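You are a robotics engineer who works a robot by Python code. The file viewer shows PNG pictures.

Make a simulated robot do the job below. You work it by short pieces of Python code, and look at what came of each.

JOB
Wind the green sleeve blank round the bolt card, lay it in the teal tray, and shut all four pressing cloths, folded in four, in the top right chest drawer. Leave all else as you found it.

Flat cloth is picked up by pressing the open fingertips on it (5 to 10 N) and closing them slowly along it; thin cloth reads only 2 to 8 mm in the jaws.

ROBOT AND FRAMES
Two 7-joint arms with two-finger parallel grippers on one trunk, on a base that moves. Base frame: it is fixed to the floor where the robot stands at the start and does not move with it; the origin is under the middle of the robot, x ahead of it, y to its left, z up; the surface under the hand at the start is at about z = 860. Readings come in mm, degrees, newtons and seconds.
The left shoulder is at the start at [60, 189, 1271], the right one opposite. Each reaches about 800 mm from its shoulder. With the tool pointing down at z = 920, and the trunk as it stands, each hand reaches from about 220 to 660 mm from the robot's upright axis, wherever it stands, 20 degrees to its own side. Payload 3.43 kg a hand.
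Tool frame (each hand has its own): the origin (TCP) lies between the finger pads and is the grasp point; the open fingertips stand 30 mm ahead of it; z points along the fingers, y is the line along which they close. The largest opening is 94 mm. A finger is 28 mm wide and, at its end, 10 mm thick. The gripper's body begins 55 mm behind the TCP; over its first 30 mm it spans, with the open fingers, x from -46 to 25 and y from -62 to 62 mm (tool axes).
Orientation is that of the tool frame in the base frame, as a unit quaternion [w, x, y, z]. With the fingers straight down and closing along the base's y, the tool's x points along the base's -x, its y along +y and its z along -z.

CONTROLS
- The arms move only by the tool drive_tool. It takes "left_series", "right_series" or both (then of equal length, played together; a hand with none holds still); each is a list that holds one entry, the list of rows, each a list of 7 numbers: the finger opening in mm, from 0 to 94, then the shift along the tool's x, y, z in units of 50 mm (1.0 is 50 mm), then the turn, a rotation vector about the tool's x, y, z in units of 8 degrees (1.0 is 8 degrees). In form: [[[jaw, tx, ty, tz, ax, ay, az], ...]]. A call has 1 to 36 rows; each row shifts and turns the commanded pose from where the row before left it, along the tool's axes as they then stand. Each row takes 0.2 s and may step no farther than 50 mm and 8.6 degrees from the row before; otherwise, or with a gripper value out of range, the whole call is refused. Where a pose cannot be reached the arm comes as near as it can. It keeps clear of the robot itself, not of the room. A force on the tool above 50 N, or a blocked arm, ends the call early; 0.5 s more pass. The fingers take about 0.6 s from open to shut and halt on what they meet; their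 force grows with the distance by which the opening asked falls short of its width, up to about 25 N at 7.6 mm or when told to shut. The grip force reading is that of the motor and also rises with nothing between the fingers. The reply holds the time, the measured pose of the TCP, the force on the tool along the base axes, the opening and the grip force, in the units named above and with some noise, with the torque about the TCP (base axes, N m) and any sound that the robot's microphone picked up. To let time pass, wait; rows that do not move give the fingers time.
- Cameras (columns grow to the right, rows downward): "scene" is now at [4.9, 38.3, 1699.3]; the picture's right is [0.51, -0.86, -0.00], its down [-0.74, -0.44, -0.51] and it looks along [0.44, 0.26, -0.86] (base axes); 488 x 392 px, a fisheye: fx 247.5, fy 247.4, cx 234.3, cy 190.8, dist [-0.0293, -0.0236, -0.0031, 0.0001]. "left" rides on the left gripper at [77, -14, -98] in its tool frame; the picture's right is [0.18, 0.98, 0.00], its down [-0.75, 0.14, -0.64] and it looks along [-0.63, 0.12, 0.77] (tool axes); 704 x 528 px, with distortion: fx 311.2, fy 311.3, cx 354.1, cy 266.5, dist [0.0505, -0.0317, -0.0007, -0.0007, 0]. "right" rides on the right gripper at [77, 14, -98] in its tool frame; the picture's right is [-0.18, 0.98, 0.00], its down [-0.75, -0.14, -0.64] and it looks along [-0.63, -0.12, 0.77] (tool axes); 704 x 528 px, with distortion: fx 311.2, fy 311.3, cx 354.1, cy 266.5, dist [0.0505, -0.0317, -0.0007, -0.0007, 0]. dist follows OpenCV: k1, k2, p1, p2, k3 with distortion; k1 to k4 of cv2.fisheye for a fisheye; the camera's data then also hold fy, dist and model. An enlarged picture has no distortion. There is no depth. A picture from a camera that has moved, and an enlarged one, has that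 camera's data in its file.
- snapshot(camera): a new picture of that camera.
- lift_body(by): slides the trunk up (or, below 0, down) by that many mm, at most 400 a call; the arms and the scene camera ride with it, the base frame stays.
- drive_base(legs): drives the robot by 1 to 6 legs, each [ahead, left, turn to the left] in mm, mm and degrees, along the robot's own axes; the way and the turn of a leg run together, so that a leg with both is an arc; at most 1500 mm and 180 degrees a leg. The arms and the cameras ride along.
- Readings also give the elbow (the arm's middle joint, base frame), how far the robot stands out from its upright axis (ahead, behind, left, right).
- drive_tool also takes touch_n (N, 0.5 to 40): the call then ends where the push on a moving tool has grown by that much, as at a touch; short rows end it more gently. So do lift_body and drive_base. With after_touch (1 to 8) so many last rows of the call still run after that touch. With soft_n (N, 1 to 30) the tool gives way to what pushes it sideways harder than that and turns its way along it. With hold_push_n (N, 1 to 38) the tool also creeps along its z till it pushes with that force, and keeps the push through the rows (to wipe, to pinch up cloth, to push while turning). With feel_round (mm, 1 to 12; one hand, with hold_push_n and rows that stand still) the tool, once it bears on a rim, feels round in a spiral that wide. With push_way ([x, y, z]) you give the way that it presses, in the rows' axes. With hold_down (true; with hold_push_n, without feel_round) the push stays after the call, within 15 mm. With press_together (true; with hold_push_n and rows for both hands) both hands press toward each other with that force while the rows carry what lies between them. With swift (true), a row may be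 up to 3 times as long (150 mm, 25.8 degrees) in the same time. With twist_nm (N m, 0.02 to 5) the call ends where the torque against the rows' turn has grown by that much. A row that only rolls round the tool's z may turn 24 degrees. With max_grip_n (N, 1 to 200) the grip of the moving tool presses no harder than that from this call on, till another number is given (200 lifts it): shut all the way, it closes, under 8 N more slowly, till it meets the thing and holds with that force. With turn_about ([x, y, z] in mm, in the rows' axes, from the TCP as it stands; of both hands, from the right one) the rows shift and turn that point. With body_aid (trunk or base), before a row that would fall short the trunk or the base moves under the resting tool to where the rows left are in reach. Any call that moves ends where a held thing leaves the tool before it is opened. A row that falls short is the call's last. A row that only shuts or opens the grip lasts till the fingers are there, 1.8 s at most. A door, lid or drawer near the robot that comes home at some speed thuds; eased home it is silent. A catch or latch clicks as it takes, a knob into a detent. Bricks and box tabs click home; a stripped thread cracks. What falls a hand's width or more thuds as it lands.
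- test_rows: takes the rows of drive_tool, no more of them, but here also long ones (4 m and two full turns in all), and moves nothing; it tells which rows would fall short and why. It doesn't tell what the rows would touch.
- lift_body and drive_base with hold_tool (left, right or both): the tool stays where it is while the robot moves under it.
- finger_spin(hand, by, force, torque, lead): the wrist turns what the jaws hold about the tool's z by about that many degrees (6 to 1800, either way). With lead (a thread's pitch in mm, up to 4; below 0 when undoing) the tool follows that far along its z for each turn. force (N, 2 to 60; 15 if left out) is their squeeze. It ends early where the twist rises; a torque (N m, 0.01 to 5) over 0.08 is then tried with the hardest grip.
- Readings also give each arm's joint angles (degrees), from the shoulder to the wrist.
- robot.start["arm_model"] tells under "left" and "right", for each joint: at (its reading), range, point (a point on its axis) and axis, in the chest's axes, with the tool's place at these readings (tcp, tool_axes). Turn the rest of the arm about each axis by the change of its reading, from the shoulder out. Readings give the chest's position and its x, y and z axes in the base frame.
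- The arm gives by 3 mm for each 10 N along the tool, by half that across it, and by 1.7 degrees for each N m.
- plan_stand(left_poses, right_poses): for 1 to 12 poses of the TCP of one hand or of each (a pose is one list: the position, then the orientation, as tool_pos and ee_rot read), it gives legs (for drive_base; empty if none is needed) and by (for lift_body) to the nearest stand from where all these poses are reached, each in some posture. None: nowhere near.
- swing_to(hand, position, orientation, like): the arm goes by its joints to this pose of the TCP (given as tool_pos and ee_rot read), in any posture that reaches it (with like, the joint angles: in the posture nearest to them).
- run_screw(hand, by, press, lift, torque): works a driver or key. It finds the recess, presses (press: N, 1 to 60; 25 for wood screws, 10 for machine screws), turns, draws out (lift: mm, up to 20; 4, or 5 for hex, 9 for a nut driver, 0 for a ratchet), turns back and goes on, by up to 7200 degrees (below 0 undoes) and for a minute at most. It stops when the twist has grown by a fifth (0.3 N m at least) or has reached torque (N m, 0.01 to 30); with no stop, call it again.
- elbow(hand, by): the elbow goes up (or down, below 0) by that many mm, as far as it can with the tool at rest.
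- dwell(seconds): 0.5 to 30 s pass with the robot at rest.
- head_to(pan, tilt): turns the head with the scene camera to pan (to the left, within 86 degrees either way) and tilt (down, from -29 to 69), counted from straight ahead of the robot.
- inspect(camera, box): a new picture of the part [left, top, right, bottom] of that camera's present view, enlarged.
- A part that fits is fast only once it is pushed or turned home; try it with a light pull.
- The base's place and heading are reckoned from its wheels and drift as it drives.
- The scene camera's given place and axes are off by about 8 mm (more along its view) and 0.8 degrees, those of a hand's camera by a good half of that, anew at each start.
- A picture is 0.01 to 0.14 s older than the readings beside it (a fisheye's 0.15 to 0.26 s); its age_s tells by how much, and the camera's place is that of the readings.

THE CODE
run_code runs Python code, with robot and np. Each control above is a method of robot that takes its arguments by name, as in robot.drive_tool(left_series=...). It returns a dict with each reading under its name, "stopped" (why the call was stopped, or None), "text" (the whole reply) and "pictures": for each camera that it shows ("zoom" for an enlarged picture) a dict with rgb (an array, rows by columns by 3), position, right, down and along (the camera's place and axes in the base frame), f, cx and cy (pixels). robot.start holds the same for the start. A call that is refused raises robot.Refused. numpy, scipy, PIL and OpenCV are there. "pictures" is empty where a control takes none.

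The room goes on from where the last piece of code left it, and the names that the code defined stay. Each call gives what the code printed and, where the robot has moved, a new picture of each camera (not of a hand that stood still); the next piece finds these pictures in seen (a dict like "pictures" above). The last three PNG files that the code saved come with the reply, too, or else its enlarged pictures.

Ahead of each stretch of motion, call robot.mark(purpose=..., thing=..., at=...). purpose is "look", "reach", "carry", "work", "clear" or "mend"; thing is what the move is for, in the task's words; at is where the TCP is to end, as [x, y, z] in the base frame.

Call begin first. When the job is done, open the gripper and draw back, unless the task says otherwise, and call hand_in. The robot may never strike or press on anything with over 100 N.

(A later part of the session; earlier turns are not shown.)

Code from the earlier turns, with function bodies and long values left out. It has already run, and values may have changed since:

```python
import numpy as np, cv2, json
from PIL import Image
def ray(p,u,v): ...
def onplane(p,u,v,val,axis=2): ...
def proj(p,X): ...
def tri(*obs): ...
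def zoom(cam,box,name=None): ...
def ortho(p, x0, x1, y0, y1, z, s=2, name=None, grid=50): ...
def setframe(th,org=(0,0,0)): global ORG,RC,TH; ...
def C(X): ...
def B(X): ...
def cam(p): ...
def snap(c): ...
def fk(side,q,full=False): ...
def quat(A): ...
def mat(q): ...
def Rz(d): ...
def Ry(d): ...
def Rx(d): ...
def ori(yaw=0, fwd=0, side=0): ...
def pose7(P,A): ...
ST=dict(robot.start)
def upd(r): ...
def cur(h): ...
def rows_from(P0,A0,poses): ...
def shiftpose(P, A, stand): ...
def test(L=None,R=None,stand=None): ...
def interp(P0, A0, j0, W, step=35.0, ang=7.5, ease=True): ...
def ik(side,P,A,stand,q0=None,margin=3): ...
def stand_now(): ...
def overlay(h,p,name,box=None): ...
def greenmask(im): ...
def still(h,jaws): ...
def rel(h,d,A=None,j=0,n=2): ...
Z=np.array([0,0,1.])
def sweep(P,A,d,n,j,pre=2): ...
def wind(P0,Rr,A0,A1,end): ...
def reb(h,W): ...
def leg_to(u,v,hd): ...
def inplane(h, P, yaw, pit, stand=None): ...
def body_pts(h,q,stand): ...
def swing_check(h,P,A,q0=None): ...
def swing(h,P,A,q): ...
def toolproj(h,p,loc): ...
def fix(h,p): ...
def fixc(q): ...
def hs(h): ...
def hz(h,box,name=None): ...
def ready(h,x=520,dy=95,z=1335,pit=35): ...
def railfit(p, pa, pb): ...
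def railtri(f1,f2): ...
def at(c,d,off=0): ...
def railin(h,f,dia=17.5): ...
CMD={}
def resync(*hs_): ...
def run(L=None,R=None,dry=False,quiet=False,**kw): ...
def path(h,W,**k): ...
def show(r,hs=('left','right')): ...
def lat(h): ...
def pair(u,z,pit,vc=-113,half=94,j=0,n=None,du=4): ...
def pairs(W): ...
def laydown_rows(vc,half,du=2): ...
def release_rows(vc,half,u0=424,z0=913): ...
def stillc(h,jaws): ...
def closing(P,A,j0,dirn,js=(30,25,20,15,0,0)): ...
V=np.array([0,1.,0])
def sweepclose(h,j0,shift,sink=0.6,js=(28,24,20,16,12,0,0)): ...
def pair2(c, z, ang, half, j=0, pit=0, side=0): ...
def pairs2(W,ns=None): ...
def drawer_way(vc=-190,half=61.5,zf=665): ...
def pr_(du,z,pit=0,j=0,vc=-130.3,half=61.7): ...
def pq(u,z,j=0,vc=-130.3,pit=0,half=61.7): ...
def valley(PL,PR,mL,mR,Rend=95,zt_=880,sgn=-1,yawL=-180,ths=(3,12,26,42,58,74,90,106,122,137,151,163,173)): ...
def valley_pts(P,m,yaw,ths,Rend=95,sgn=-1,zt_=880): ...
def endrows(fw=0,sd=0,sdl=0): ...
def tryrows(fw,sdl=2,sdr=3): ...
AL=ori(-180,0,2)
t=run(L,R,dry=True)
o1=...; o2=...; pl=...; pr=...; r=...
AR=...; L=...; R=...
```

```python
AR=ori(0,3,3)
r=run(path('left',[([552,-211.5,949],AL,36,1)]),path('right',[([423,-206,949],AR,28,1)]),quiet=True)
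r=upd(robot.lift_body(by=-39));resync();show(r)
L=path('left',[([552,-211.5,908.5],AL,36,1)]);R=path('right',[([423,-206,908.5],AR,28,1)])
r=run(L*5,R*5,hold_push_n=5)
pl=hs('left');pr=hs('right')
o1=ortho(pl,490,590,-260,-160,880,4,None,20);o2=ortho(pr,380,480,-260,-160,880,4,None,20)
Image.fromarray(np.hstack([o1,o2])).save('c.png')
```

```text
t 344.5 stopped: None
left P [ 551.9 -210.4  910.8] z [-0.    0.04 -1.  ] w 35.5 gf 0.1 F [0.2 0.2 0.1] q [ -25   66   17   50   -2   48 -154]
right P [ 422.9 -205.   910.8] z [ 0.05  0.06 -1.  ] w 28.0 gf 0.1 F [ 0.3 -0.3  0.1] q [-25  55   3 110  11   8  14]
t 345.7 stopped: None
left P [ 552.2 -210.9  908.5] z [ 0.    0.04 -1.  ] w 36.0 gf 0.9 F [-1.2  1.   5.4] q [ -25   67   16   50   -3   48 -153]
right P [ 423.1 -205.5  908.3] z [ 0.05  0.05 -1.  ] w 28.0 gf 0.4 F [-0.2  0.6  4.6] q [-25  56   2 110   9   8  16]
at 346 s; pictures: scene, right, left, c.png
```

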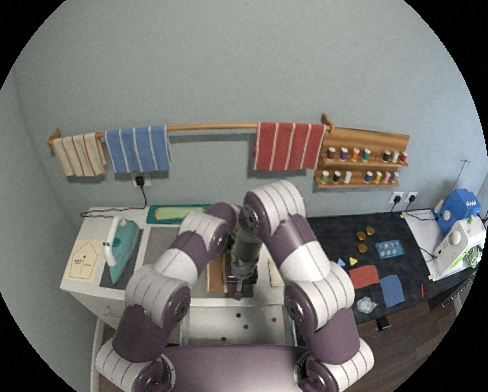

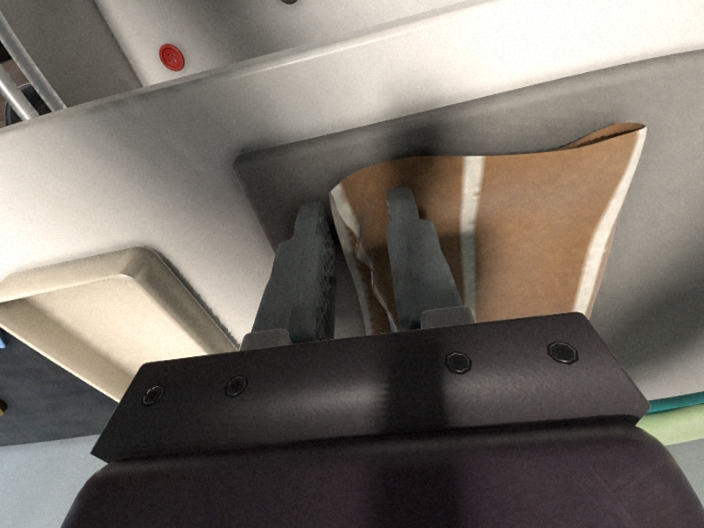

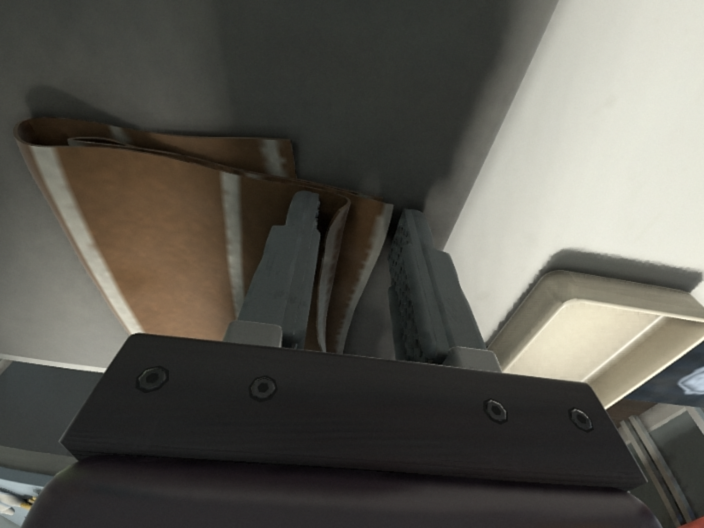

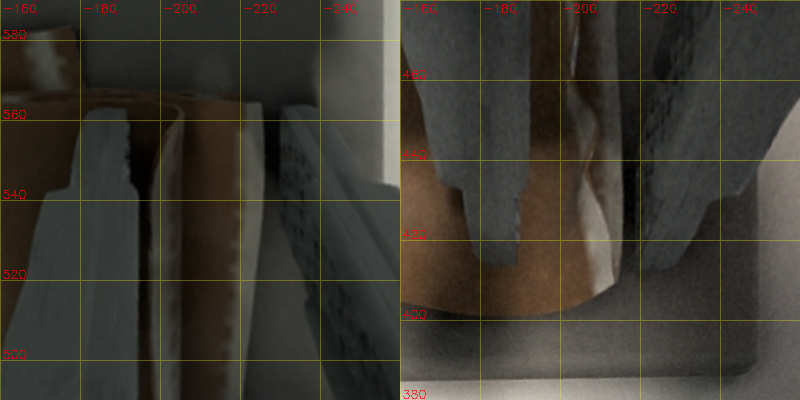

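```python
r=run(sweepclose('left',36,V*12,sink=0.1,js=(31,26,21,16,12,0,0)),sweepclose('right',28,V*9,sink=0.1,js=(25,22,19,16,12,0,0)))
pts=[(-198,914),(-192,935),(-175,965),(-148,990),(-115,1006),(-80,1012),(-52,1010),(-38,1006)]
L=[(np.array([552+min(1,i/5)*3,v-1+min(1,i/5)*5,z]),ori(-180+4*min(1,i/5),0,2*max(0,1-i/3)),0) for i,(v,z) in enumerate(pts)]
R=[(np.array([423+min(1,i/5)*4,v+2-min(1,i/5)*6,z]),ori(0,3,3*max(0,1-i/3)),0) for i,(v,z) in enumerate(pts)]
t=run(L,R,dry=True)
if 'every row' in t and ST['left_width']>2 and ST['right_width']>2:
    r=run(L,R)
    pr=hs('right');pl=hs('left')
    o1=ortho(pl,380,620,-220,0,882,2.5,None,20);o2=ortho(pr,380,620,-220,0,882,2.5,None,20)
    Image.fromarray(np.hstack([o1,o2])).save('c.png')
```

```text
t 347.3 stopped: None
left P [ 552.3 -202.4  908.8] z [ 0.01  0.03 -1.  ] w 9.2 gf 25.2 F [-1.3 -2.8  5.9] q [ -24   65   18   51   -2   46 -154]
right P [ 422.7 -198.   908.9] z [ 0.05  0.04 -1.  ] w 4.8 gf 7.1 F [-1.6 -3.1  7.7] q [-26  56   2 109   5   9  22]
8 rows: every row is in reach
t 350.2 stopped: None
left P [ 555.6  -34.6 1004.3] z [ 0. -0. -1.] w 8.5 gf 23.8 F [ 0.1 -0.   0.1] q [  -4   43   23   69    0   45 -172]
right P [ 428.4  -42.1 1005.1] z [ 0.05 -0.01 -1.  ] w 3.2 gf 3.6 F [ 0.   0.2 -0.2] q [-44  56  -7  90  -4  39  47]
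at 350 s; pictures: scene, right, left, c.png
```

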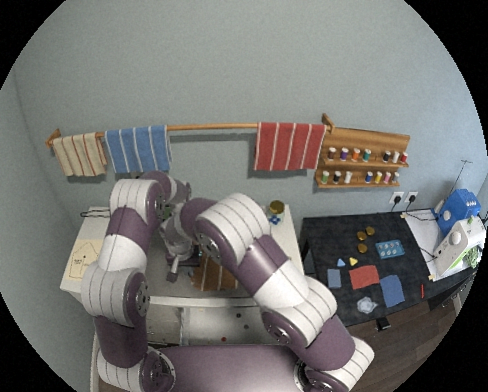

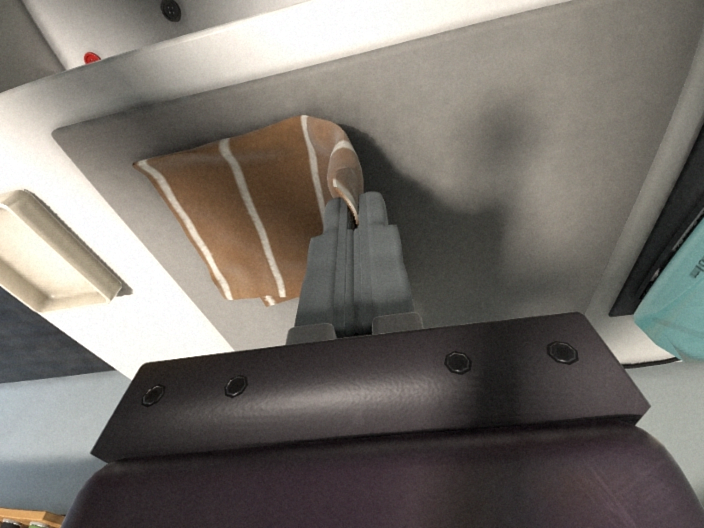

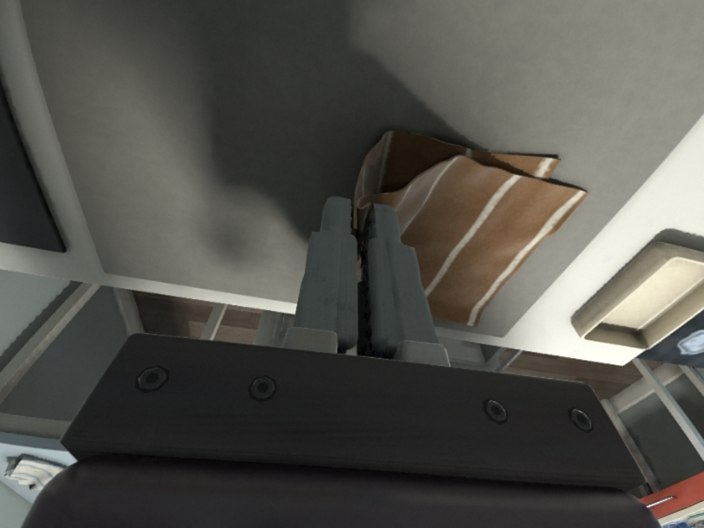

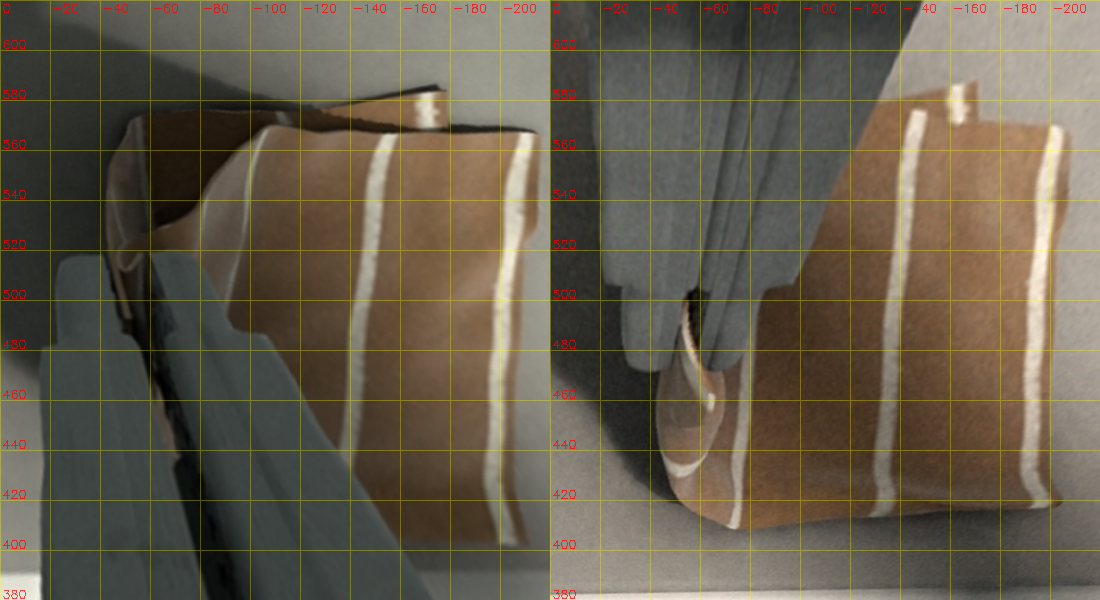

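```python
L=path('left',[([556,8,998],ori(-168),0,4)]);R=path('right',[([429,-6,998],ori(0,2),0,4)])
t=run(L,R,dry=True)
if 'every row' in t:
    r=run(L,R)
    pr=hs('right');pl=hs('left')
    o1=ortho(pl,380,620,-200,20,882,2.5,None,20);o2=ortho(pr,380,620,-200,20,882,2.5,None,20)
    Image.fromarray(np.hstack([o1,o2])).save('c.png')
```

```text
4 rows: every row is in reach
t 351.6 stopped: None
left P [557.    7.5 995.5] z [-0. -0. -1.] w 8.5 gf 23.9 F [0.  0.2 0. ] q [   0   44   23   68    0   45 -169]
right P [430.7  -6.7 996.3] z [ 0.03  0.   -1.  ] w 3.2 gf 2.7 F [-0.1  0.4 -0.6] q [-46  62  -9  80  -2  45  48]
at 352 s; pictures: scene, right, left, c.png
```

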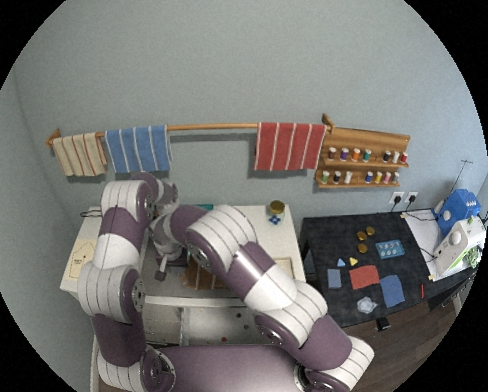

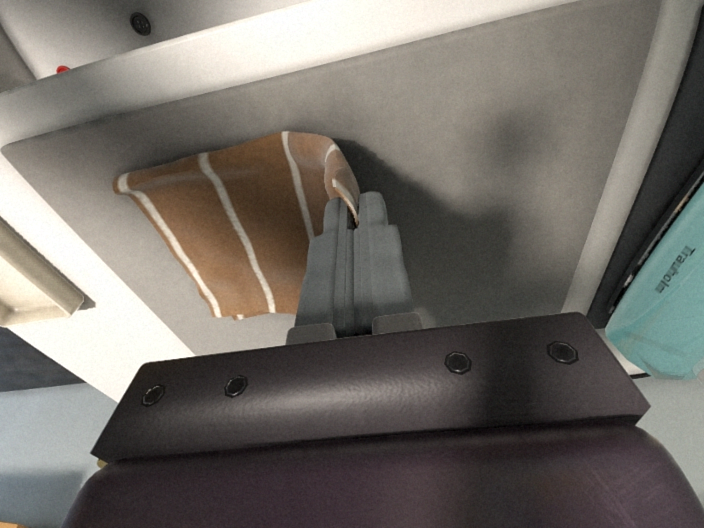

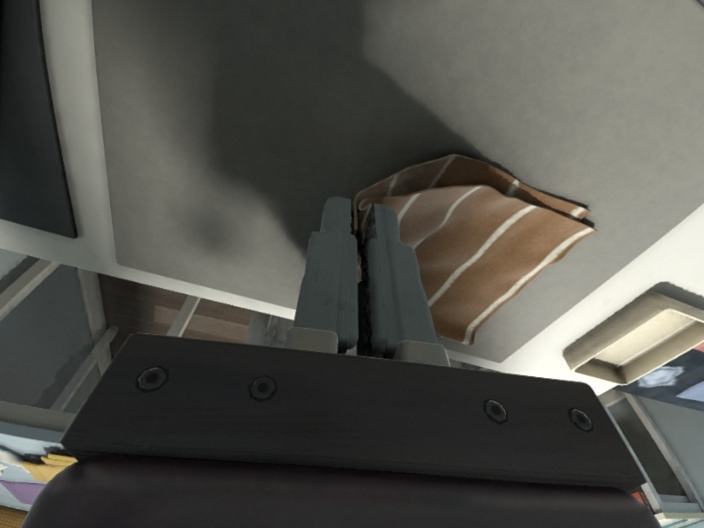

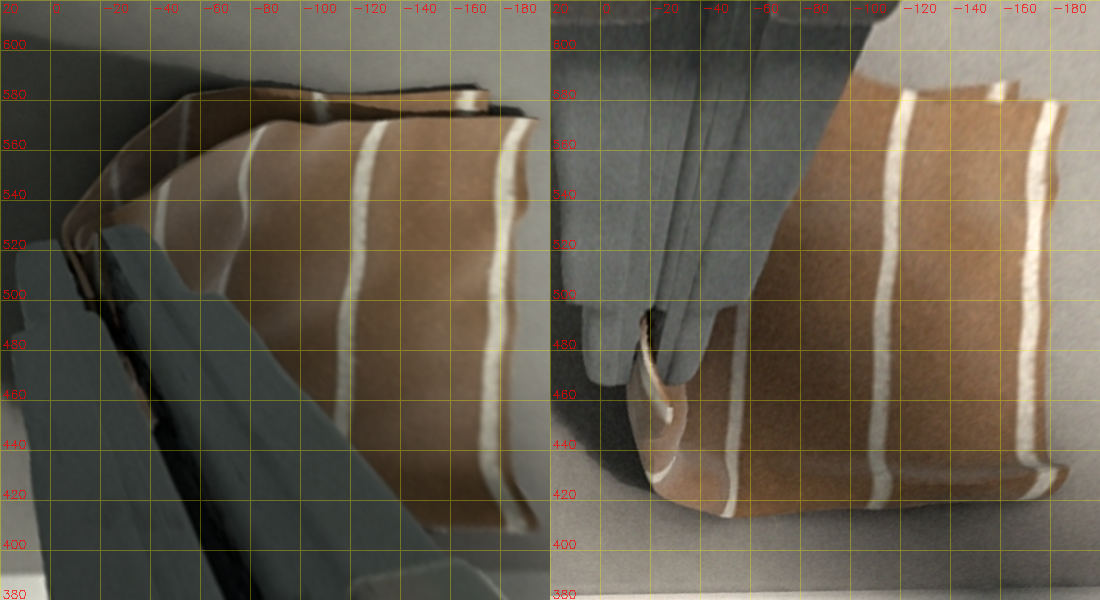

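```python
robot.mark(purpose='work',thing='brown pressing cloth',at=list(B([495,-154,918])))
ths=(66,82,98,114,129,143,156,166,174)
L=[];R=[]
for i,th in enumerate(ths):
    s=(i+1)/len(ths);c,sn=np.cos(np.radians(th)),np.sin(np.radians(th))
    RL=100-9*min(1,s*1.5);RR=100-4*s
    L.append((np.array([558,-60+RL*c,909+RL*sn]),ori(-168-12*min(1,s*1.3)),0))
    R.append((np.array([431.5,-58+RR*c,909+RR*sn]),ori(0,2),0))
t=run(L,R,dry=True)
if 'every row' in t:
    r=run(L,R)
    pr=hs('right');pl=hs('left')
    o1=ortho(pl,380,620,-220,-20,882,2.5,None,20);o2=ortho(pr,380,620,-220,-20,882,2.5,None,20)
    Image.fromarray(np.hstack([o1,o2])).save('c.png')
```

```text
9 rows: every row is in reach
t 354.3 stopped: None
left P [ 558.  -151.2  918.9] z [ 0.  0. -1.] w 8.8 gf 23.4 F [-0.1  0.3  0.6] q [ -18   60   21   57    0   43 -162]
right P [ 431.2 -153.7  920. ] z [ 0.04 -0.   -1.  ] w 3.2 gf 3.2 F [-0.1 -0.1 -0.3] q [-32  56   3 100  -4  19  36]
at 354 s; pictures: scene, right, left, c.png
```

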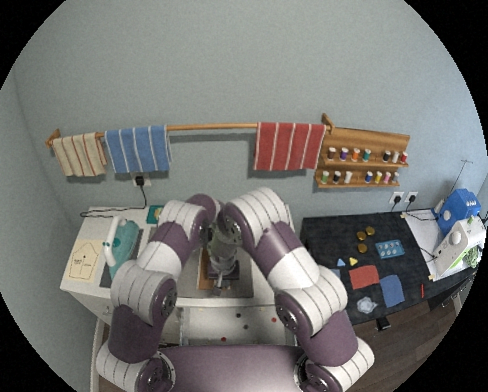

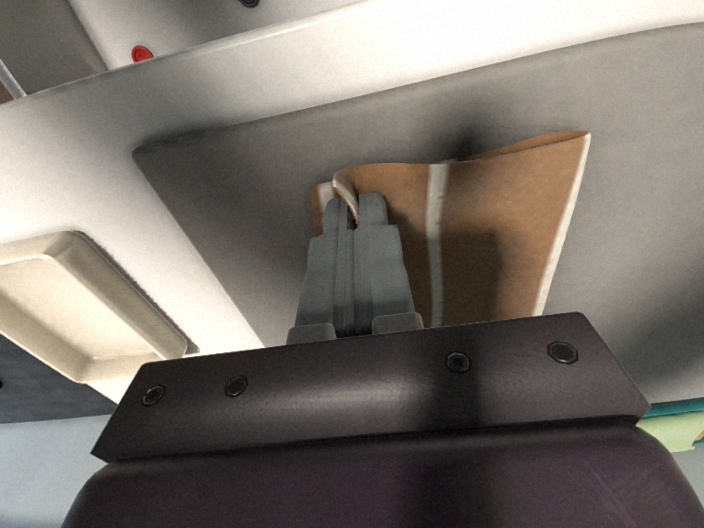

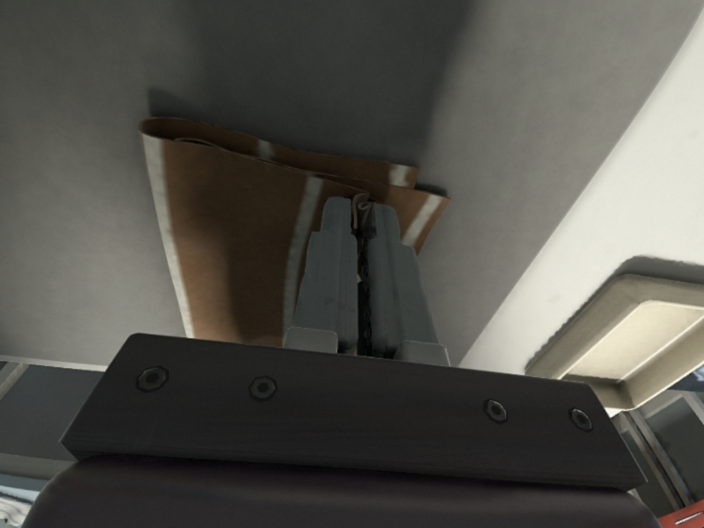

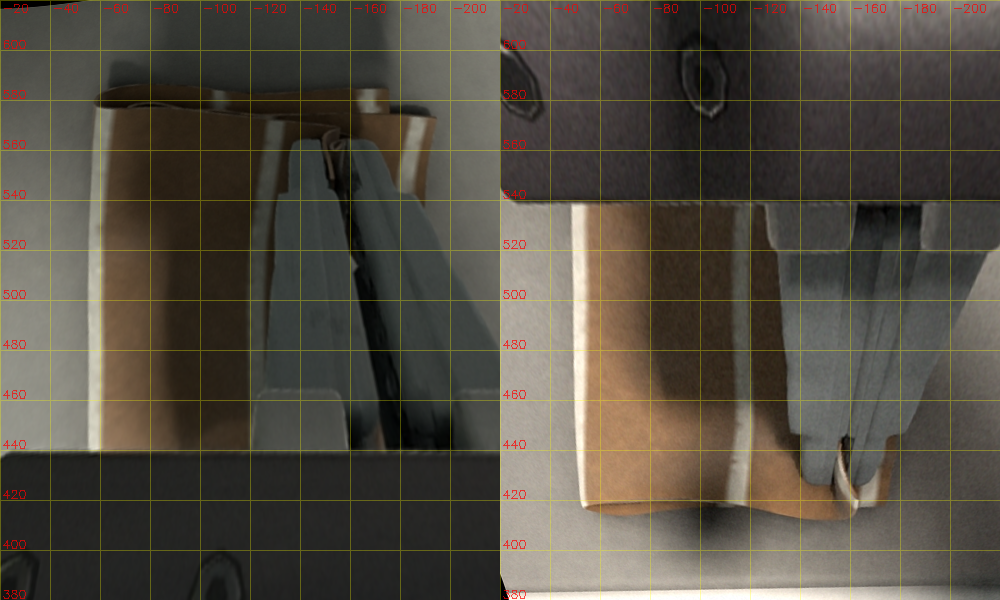

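```python
robot.mark(purpose='reach',thing='brown pressing cloth',at=list(B([495,-170,908])))
AL=ori(-180,0,2.5);AR=ori(0,2,3)
L=[(np.array([558,-160,919.]),ori(-180,0,1),24),(np.array([558,-169,919.]),ori(-180,0,2),38),(np.array([558,-176,918.]),AL,45),(np.array([558,-176,914.]),AL,45),(np.array([558,-176,911.]),AL,45)]
R=[(np.array([431.5,-159,919.]),ori(0,2,1),14),(np.array([431.5,-164,919.]),ori(0,2,2),23),(np.array([431.5,-168.5,918.]),AR,30),(np.array([431.5,-168.5,914.]),AR,30),(np.array([431.5,-168.5,911.]),AR,30)]
t=run(L,R,dry=True)
def tq(h): return np.array(ST[h+'_torque'])@RC
def fz(h): return np.array(ST[h+'_force'])@RC
T0={h:tq(h) for h in('left','right')};FZ0={h:fz(h) for h in T0}
if 'every row' in t:
    r=run(L,R);print({h:(tq(h)-T0[h]).round(3) for h in T0})
    r=run([(CMD['left'][0],AL,45)]*5,[(CMD['right'][0],AR,30)]*5,hold_push_n=6)
    for h in T0: print(h,'dT',(tq(h)-T0[h]).round(3),'dF',(fz(h)-FZ0[h]).round(1))
    a=hz('left',[280,130,480,290],'a.png');b=hz('right',[270,130,470,290],'b.png')
```

```text
5 rows: every row is in reach
t 356.2 stopped: None
left P [ 558.  -176.9  911.6] z [ 0.    0.04 -1.  ] w 44.8 gf 0.1 F [0.2 0.2 0.1] q [ -21   68    9   60   -4   44 -156]
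right P [ 431.1 -168.5  912.1] z [ 0.03  0.05 -1.  ] w 30.2 gf 0.0 F [ 0.3 -0.2 -0.5] q [-29  54   8 100   5  15  24]
{'left': array([-0.048,  0.061,  0.   ]), 'right': array([ 0.028,  0.035, -0.01 ])}
t 357.3 stopped: None
left P [ 558.1 -176.7  908.2] z [ 0.    0.05 -1.  ] w 44.5 gf 0.1 F [-0.2 -0.9  5.8] q [ -21   68    9   59   -4   44 -156]
right P [ 431.9 -168.4  908. ] z [ 0.04  0.05 -1.  ] w 30.0 gf 0.1 F [-0.3 -1.   7.5] q [-29  55   8  99   6  15  24]
left dT [0.063 0.007 0.   ] dF [-0.1 -1.2  5.2]
right dT [0.073 0.056 0.   ] dF [-0.2 -0.9  7.8]
at 357 s; pictures: scene, right, left, a.png, b.png
```

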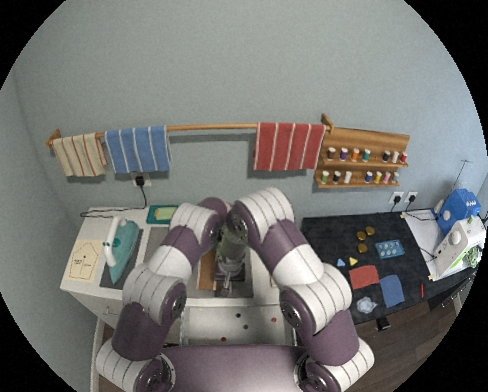

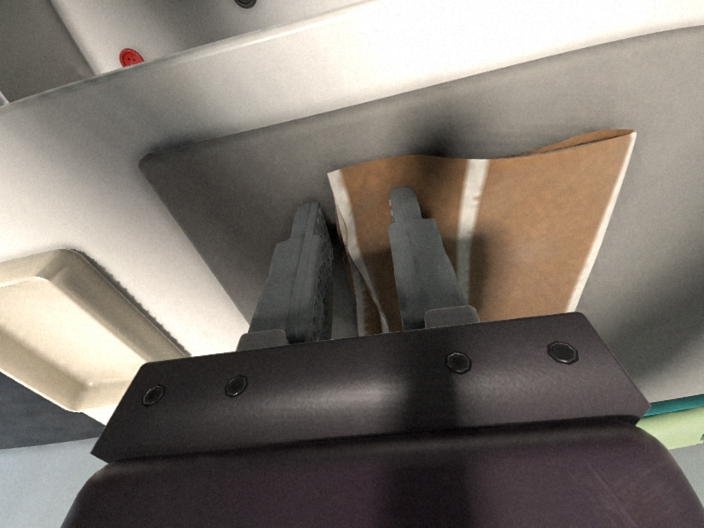

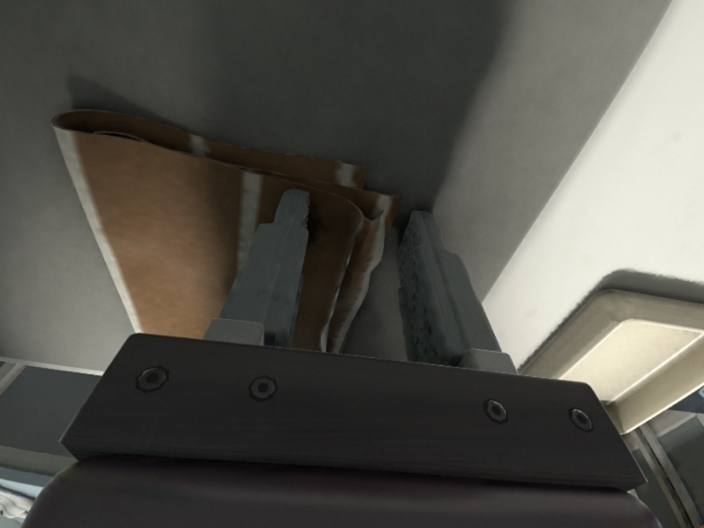

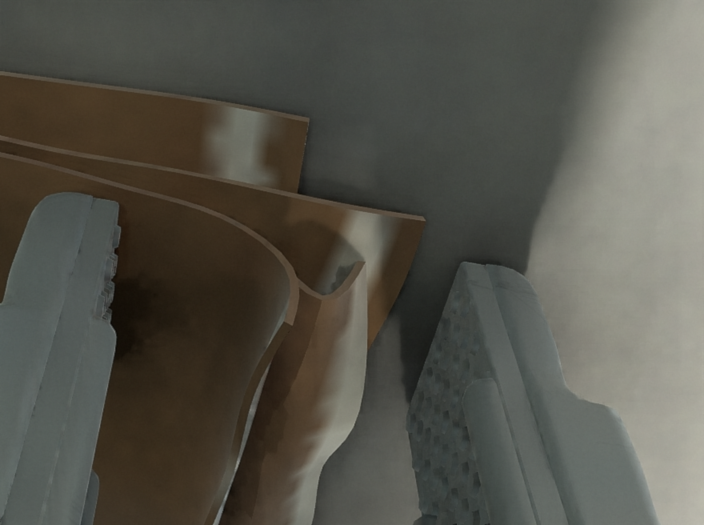

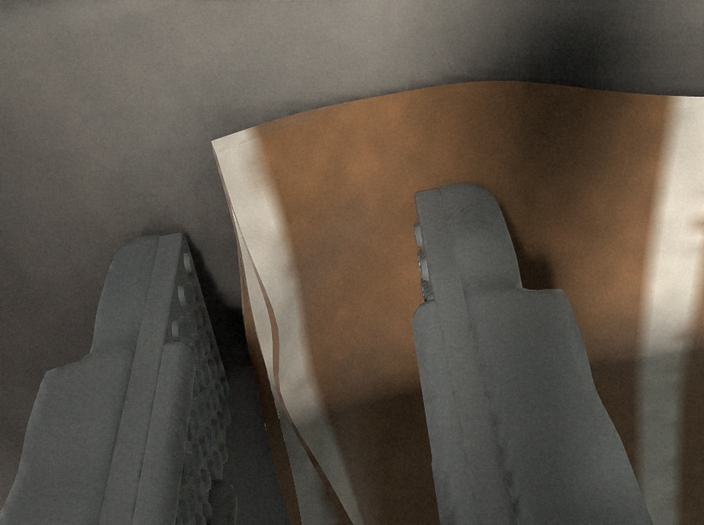

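```python
AL=ori(-180,0,4.3)
P=CMD['left'][0]+np.array([0,-0.9,-0.8])
r=run([(P,AL,45)]*2,None)
h='left';dT=tq(h)-T0[h]-np.array([-0.048,0.061,0]);dF=fz(h)-FZ0[h];print(dT.round(3),dF.round(1),'lever',1000*(dT[0]-0.03*dF[1])/dF[2])
```

```text
t 357.8 stopped: None
left P [ 558.1 -177.2  908. ] z [ 0.01  0.05 -1.  ] w 44.8 gf 0.1 F [-0.3  0.3  6.7] q [ -22   68    9   59   -4   44 -156]
[ 0.17  -0.066  0.02 ] [-0.2 -0.1  6.1] lever 28.0693309117552
at 358 s; pictures: scene
```

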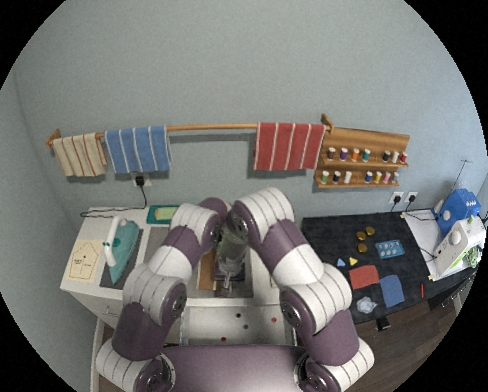

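```python
AL=ori(-180,0,5.8)
P=CMD['left'][0]+np.array([0,-0.8,-0.3])
r=run([(P,AL,45)]*3,None)
h='left';dT=tq(h)-T0[h]-np.array([-0.048,0.061,0]);dF=fz(h)-FZ0[h];print(dT.round(3),dF.round(1),'lever',1000*(dT[0]-0.03*dF[1])/dF[2],cur('left')[1][:,2])
```

```text
t 358.6 stopped: None
left P [ 558.1 -177.2  908. ] z [ 0.01  0.05 -1.  ] w 44.8 gf 0.2 F [-0.4  0.2  6.8] q [ -22   68    9   59   -4   44 -156]
[ 0.195 -0.041  0.02 ] [-0.2 -0.2  6.2] lever 32.25123614566404 [ 0.00723843  0.04951105 -0.99874735]
at 359 s; pictures: scene
```

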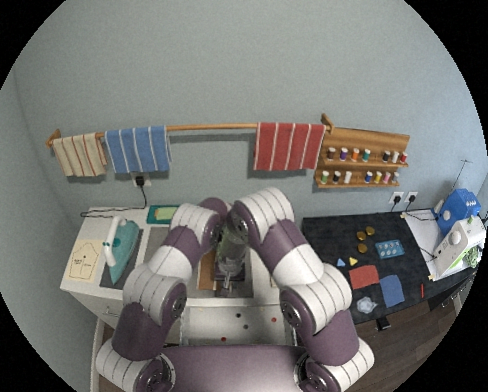

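```python
resync('left')
PLc,ALc=cur('left');PRc,ARc=cur('right')
for fw,sd in((2,3),(5,3),(5,4),(7,4)):
    A2=ori(0,fw,sd);P2=PRc+(ARc[:,2]-A2[:,2])*30
    for sdl in (4.5,6,9):
        A1=ori(-180,0,sdl);P1=PLc+(ALc[:,2]-A1[:,2])*30
        print(fw,sd,sdl,test([(P1,A1,45)]*2,[(P2,A2,30)]*2)[:140])
```

```text
2 3 4.5 every row is in reach
2 3 6 left hand would fall short: row 1 (row 1: the arm would meet the other arm; short by 2.0 mm and 3.0 degrees; the last pose is in reach with 
2 3 9 left hand would fall short: row 1 (row 1: the arm would meet the other arm; short by 3.0 mm and 6.0 degrees; no clear posture reaches the la
5 3 4.5 every row is in reach
5 3 6 every row is in reach
5 3 9 left hand would fall short: row 1 (row 1: the arm would meet the other arm; short by 3.0 mm and 6.0 degrees; no clear posture reaches the la
5 4 4.5 every row is in reach
5 4 6 every row is in reach
5 4 9 left hand would fall short: row 1 (row 1: the arm would meet the other arm; short by 3.0 mm and 6.0 degrees; no clear posture reaches the la
7 4 4.5 every row is in reach
7 4 6 every row is in reach
7 4 9 left hand would fall short: row 1 (row 1: the arm would meet the other arm; short by 3.0 mm and 6.0 degrees; no clear posture reaches the la
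at 359 s; pictures: scene
```

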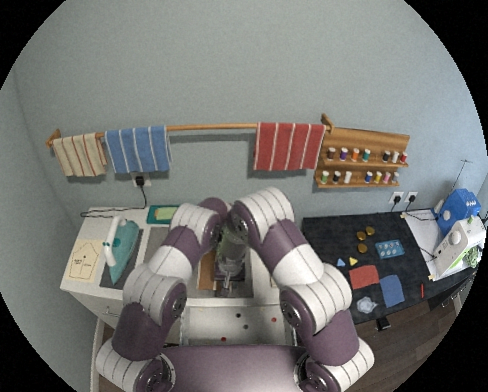

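```python
AR=ori(0,5,4);AL=ori(-180,0,5)
P2=PRc+(ARc[:,2]-AR[:,2])*30+Z*0.6;P1=PLc+(ALc[:,2]-AL[:,2])*30-Z*0.6
CMD['right']=(PRc,ARc)
r=run([(PLc,ALc,45),(P1,AL,45),(P1,AL,45)],[(P2,AR,30)]*3)
for h,t0 in(('left',[-0.048,0.061,0]),('right',[0.028,0.035,0])):
    dT=tq(h)-T0[h]-np.array(t0);dF=fz(h)-FZ0[h];print(h,dT.round(3),dF.round(1),'lever',1000*(dT[0]-0.03*dF[1])/dF[2])
```

```text
t 359.3 stopped: None
left P [ 558.5 -177.5  907.7] z [-0.    0.07 -1.  ] w 44.8 gf 0.0 F [-1.3 -0.1  5.2] q [ -22   69    8   58   -5   46 -154]
right P [ 430.3 -168.9  907.9] z [ 0.09  0.07 -0.99] w 30.0 gf 0.1 F [-0.3 -1.1  4.5] q [-29  53   9 102   6   9  23]
left [ 0.113 -0.044  0.02 ] [-1.1 -0.5  4.6] lever 27.658686012921358
right [ 0.07  -0.005  0.01 ] [-0.2 -1.   4.8] lever 20.78610346436347
at 360 s; pictures: scene, right
```

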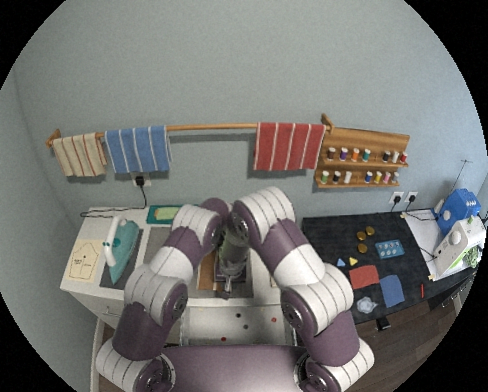

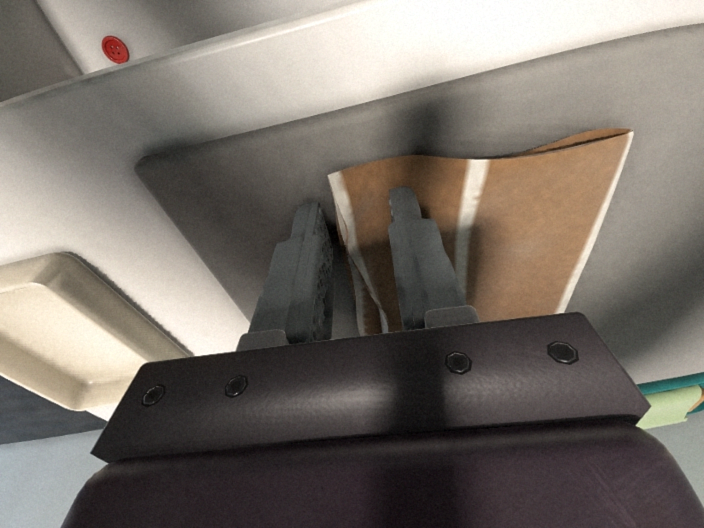

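```python
def inner_tip(h,j,sg=1):
    P,A=cur(h);y=A[:,1]*np.sign(A[:,1]@V)*sg
    return P+30*A[:,2]+y*j/2
def close_about(I,yaw,fw,steps,sg=1,jend=6):
    # steps: (jaw, lean, dz); sg=+1: inner finger on the +v side
    W=[]
    for j,s,dz in steps:
        A=ori(yaw,fw,sg*s);y=A[:,1]*np.sign(A[:,1]@V)*sg
        W.append((I-30*A[:,2]-y*max(j,jend)/2+Z*dz,A,j))
    return W
IL,IR=inner_tip('left',44.8),inner_tip('right',30)
print(IL,IR,CMD['left'][0],CMD['right'][0])
L=close_about(IL,-180,0,[(45,5.5,-1.5),(40,6,-1.7),(34,7,-1.8),(28,8,-1.8),(23,8.5,-1.8),(18,8.5,-1.8),(13,8.5,-1.6),(0,8.5,-1.4),(0,8.5,-1.4)],jend=9)
R=close_about(IR,0,5,[(30,6,-1.5),(30,7,-1.7),(30,7.5,-1.8),(26,8,-1.8),(22,8.5,-1.8),(18,8.5,-1.8),(13,8.5,-1.6),(0,8.5,-1.4),(0,8.5,-1.4)],jend=9)
print(test(L,R))
```

```text
[ 558.46364385 -152.98493446  879.40002509] [ 432.95896681 -151.76499283  879.16163779] [ 558.27041981 -178.32734062  907.32342056] [ 430.40401182 -168.85560938  908.47031524]
every row is in reach
at 365 s; pictures: scene
```

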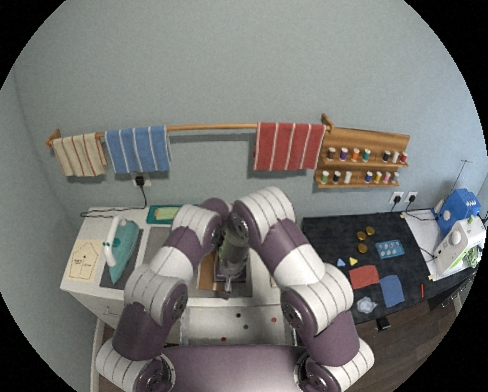

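```python
L=[(p+Z*1.0,a,j) for p,a,j in L];R=[(p+Z*1.7,a,j) for p,a,j in R]
r=run(L,R)
a=hz('left',[280,130,480,290],'a.png');b=hz('right',[270,130,470,290],'b.png')
```

```text
t 371.4 stopped: None
left P [ 558.2 -163.3  908.8] z [-0.    0.13 -0.99] w 6.5 gf 8.9 F [-1.1 -2.2  6.4] q [ -22   69    8   58  -10   47 -152]
right P [ 429.1 -163.4  908.9] z [ 0.09  0.14 -0.99] w 8.5 gf 13.9 F [-2.2 -5.8 11.7] q [-28  48  18  97  33   9  -4]
at 372 s; pictures: scene, right, left, a.png, b.png
```

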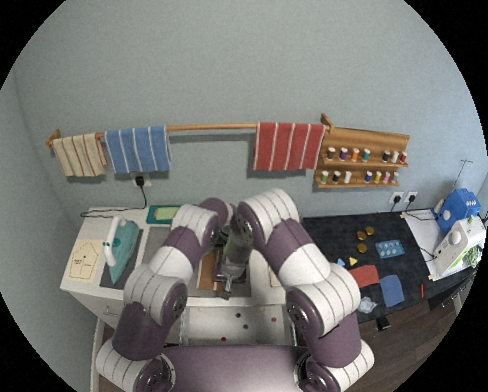

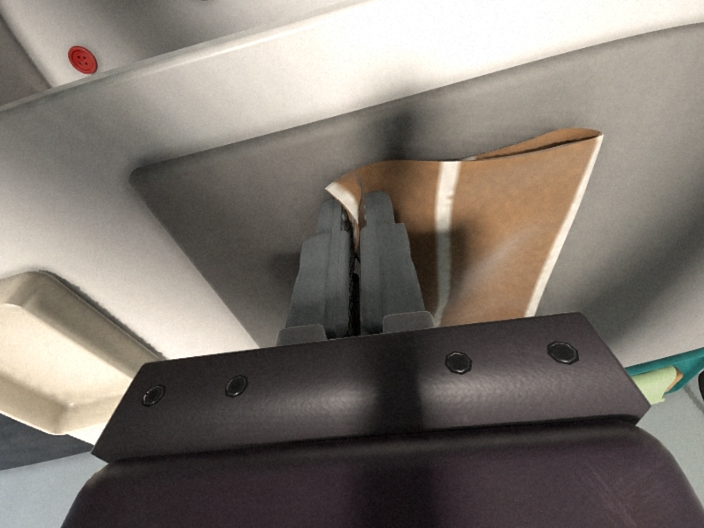

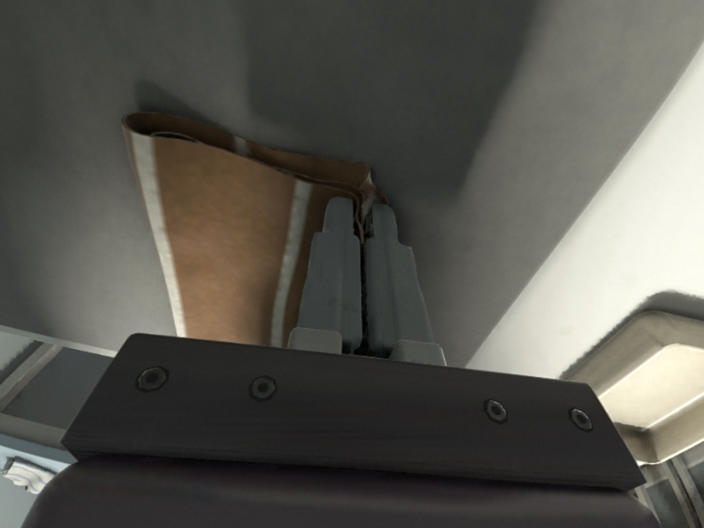

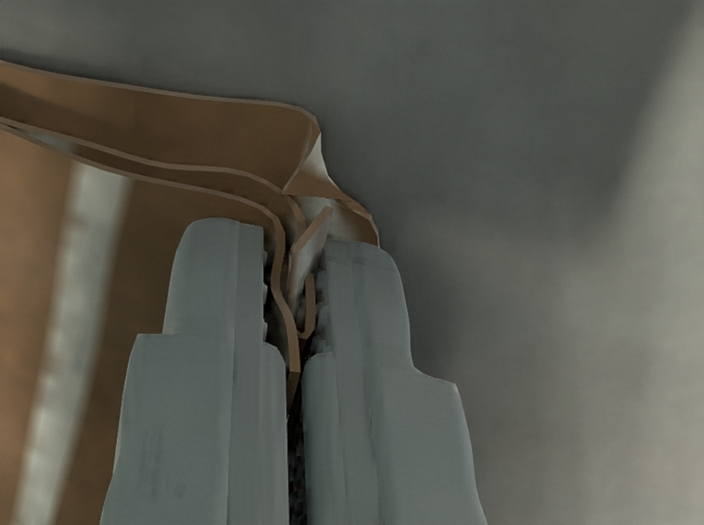

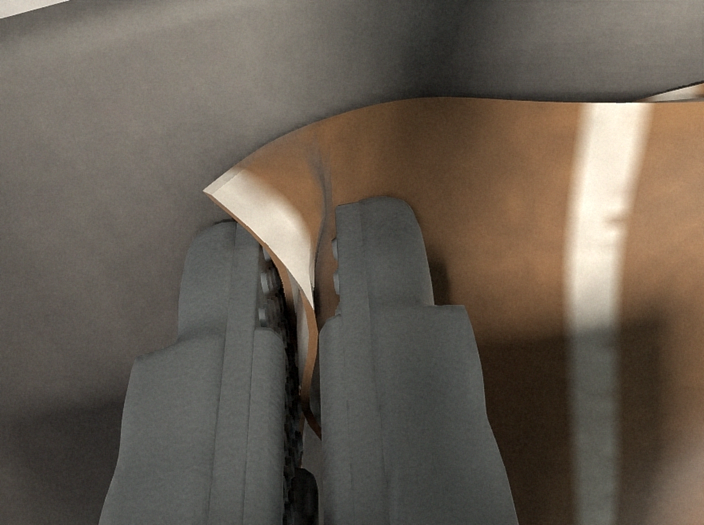

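```python
robot.mark(purpose='carry',thing='brown pressing cloth',at=list(B([300,-190,705])))
PL,PR=cur('left')[0],cur('right')[0]
L=[(PL+Z*3,ori(-180,0,7),0),(PL+Z*8,ori(-180,0,5),0),(np.array([558,-157,932.]),ori(-180,0,2),0),(np.array([558,-148,955.]),ori(-180),0)]
R=[(PR+Z*3,ori(0,5,8),0),(PR+Z*8,ori(0,4,6),0),(np.array([431,-157,932.]),ori(0,3,3),0),(np.array([432,-148,955.]),ori(0,2),0)]
resync()
r=run(L,R)
a=hz('left',[240,100,480,290],'a.png');b=hz('right',[270,100,510,290],'b.png')
```

```text
t 373.4 stopped: None
left P [ 557.9 -145.   952.8] z [ 0. -0. -1.] w 6.5 gf 8.3 F [ 0.   0.1 -0.2] q [ -17   59   11   67    0   43 -163]
right P [ 433.1 -145.2  952.4] z [ 0.03  0.01 -1.  ] w 3.2 gf 25.1 F [-0.2  0.5 -0.5] q [-33  51   4 100  -2  23  34]
at 373 s; pictures: scene, right, left, a.png, b.png
```

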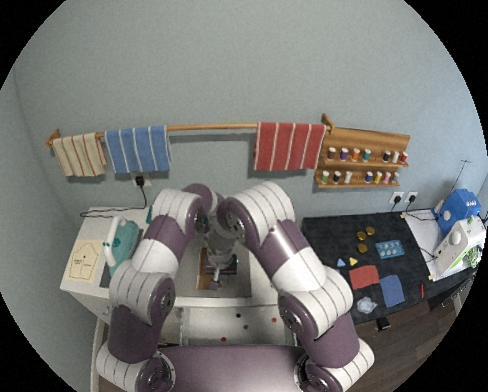

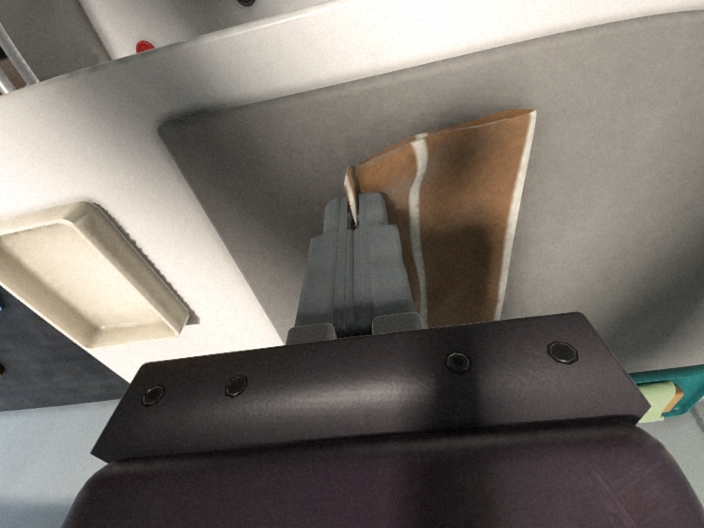

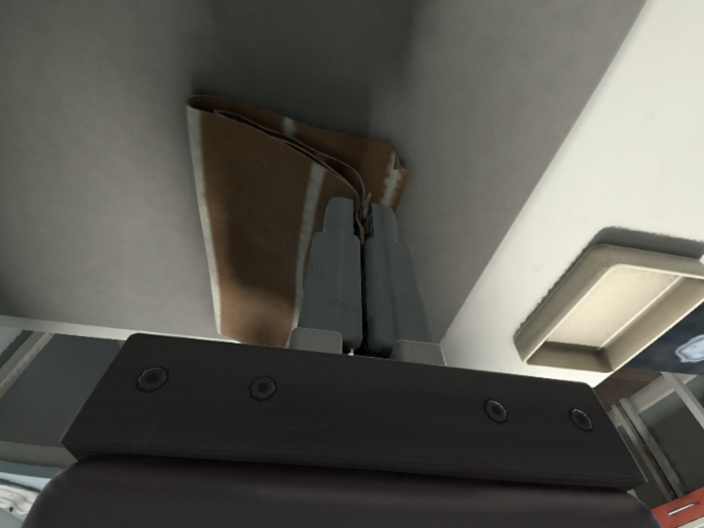

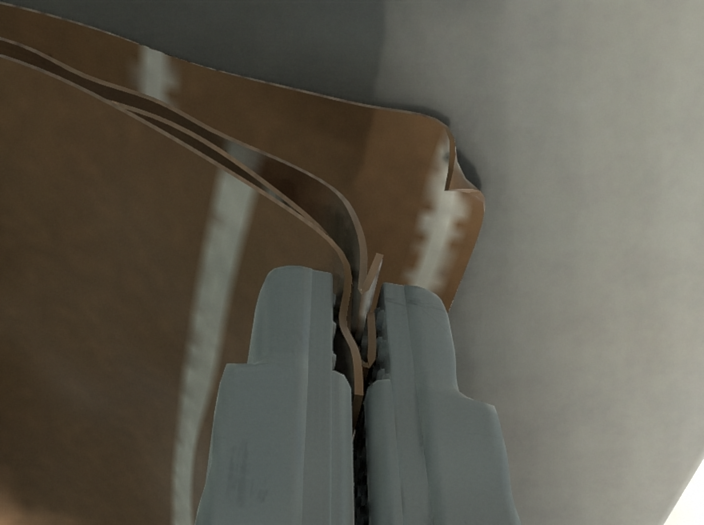

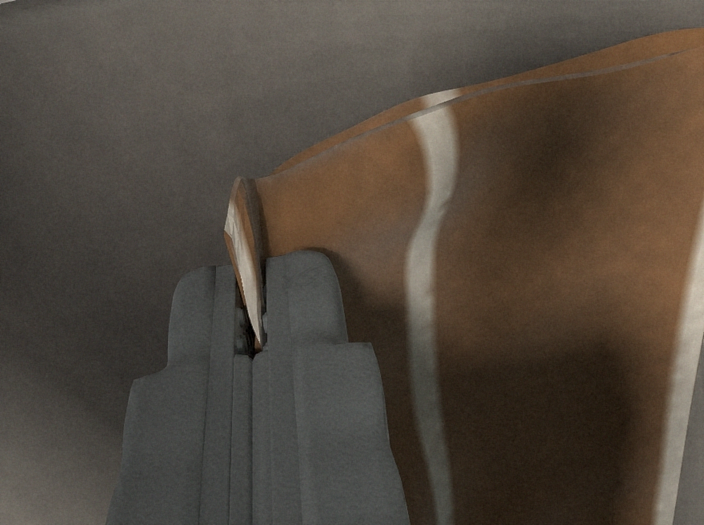

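```python
pr=hs('right');pl=hs('left')
print(proj(pr,[[418,-175,882],[418,-160,882],[417,-112,882],[417,-53,882],[500,-180,882]]).round())
print(proj(pl,[[584,-175,882],[584,-160,882],[500,-178,882],[440,-177,882],[430,-150,915]]).round())
p=cam(zoom('scene',[190,262,260,305],'a.png'))
b=hz('right',[320,100,460,220],'b.png')
o1=ortho(pl,380,620,-220,-20,882,2.5,None,20);o2=ortho(pr,380,620,-220,-20,882,2.5,None,20)
Image.fromarray(np.hstack([o1,o2])).save('c.png')
```

```text
[[297. 158.]
 [324. 153.]
 [413. 134.]
 [533. 110.]
 [325. 269.]]
[[420. 146.]
 [392. 141.]
 [385. 266.]
 [366. 321.]
 [330. 360.]]
at 373 s; pictures: a.png, b.png, c.png
```

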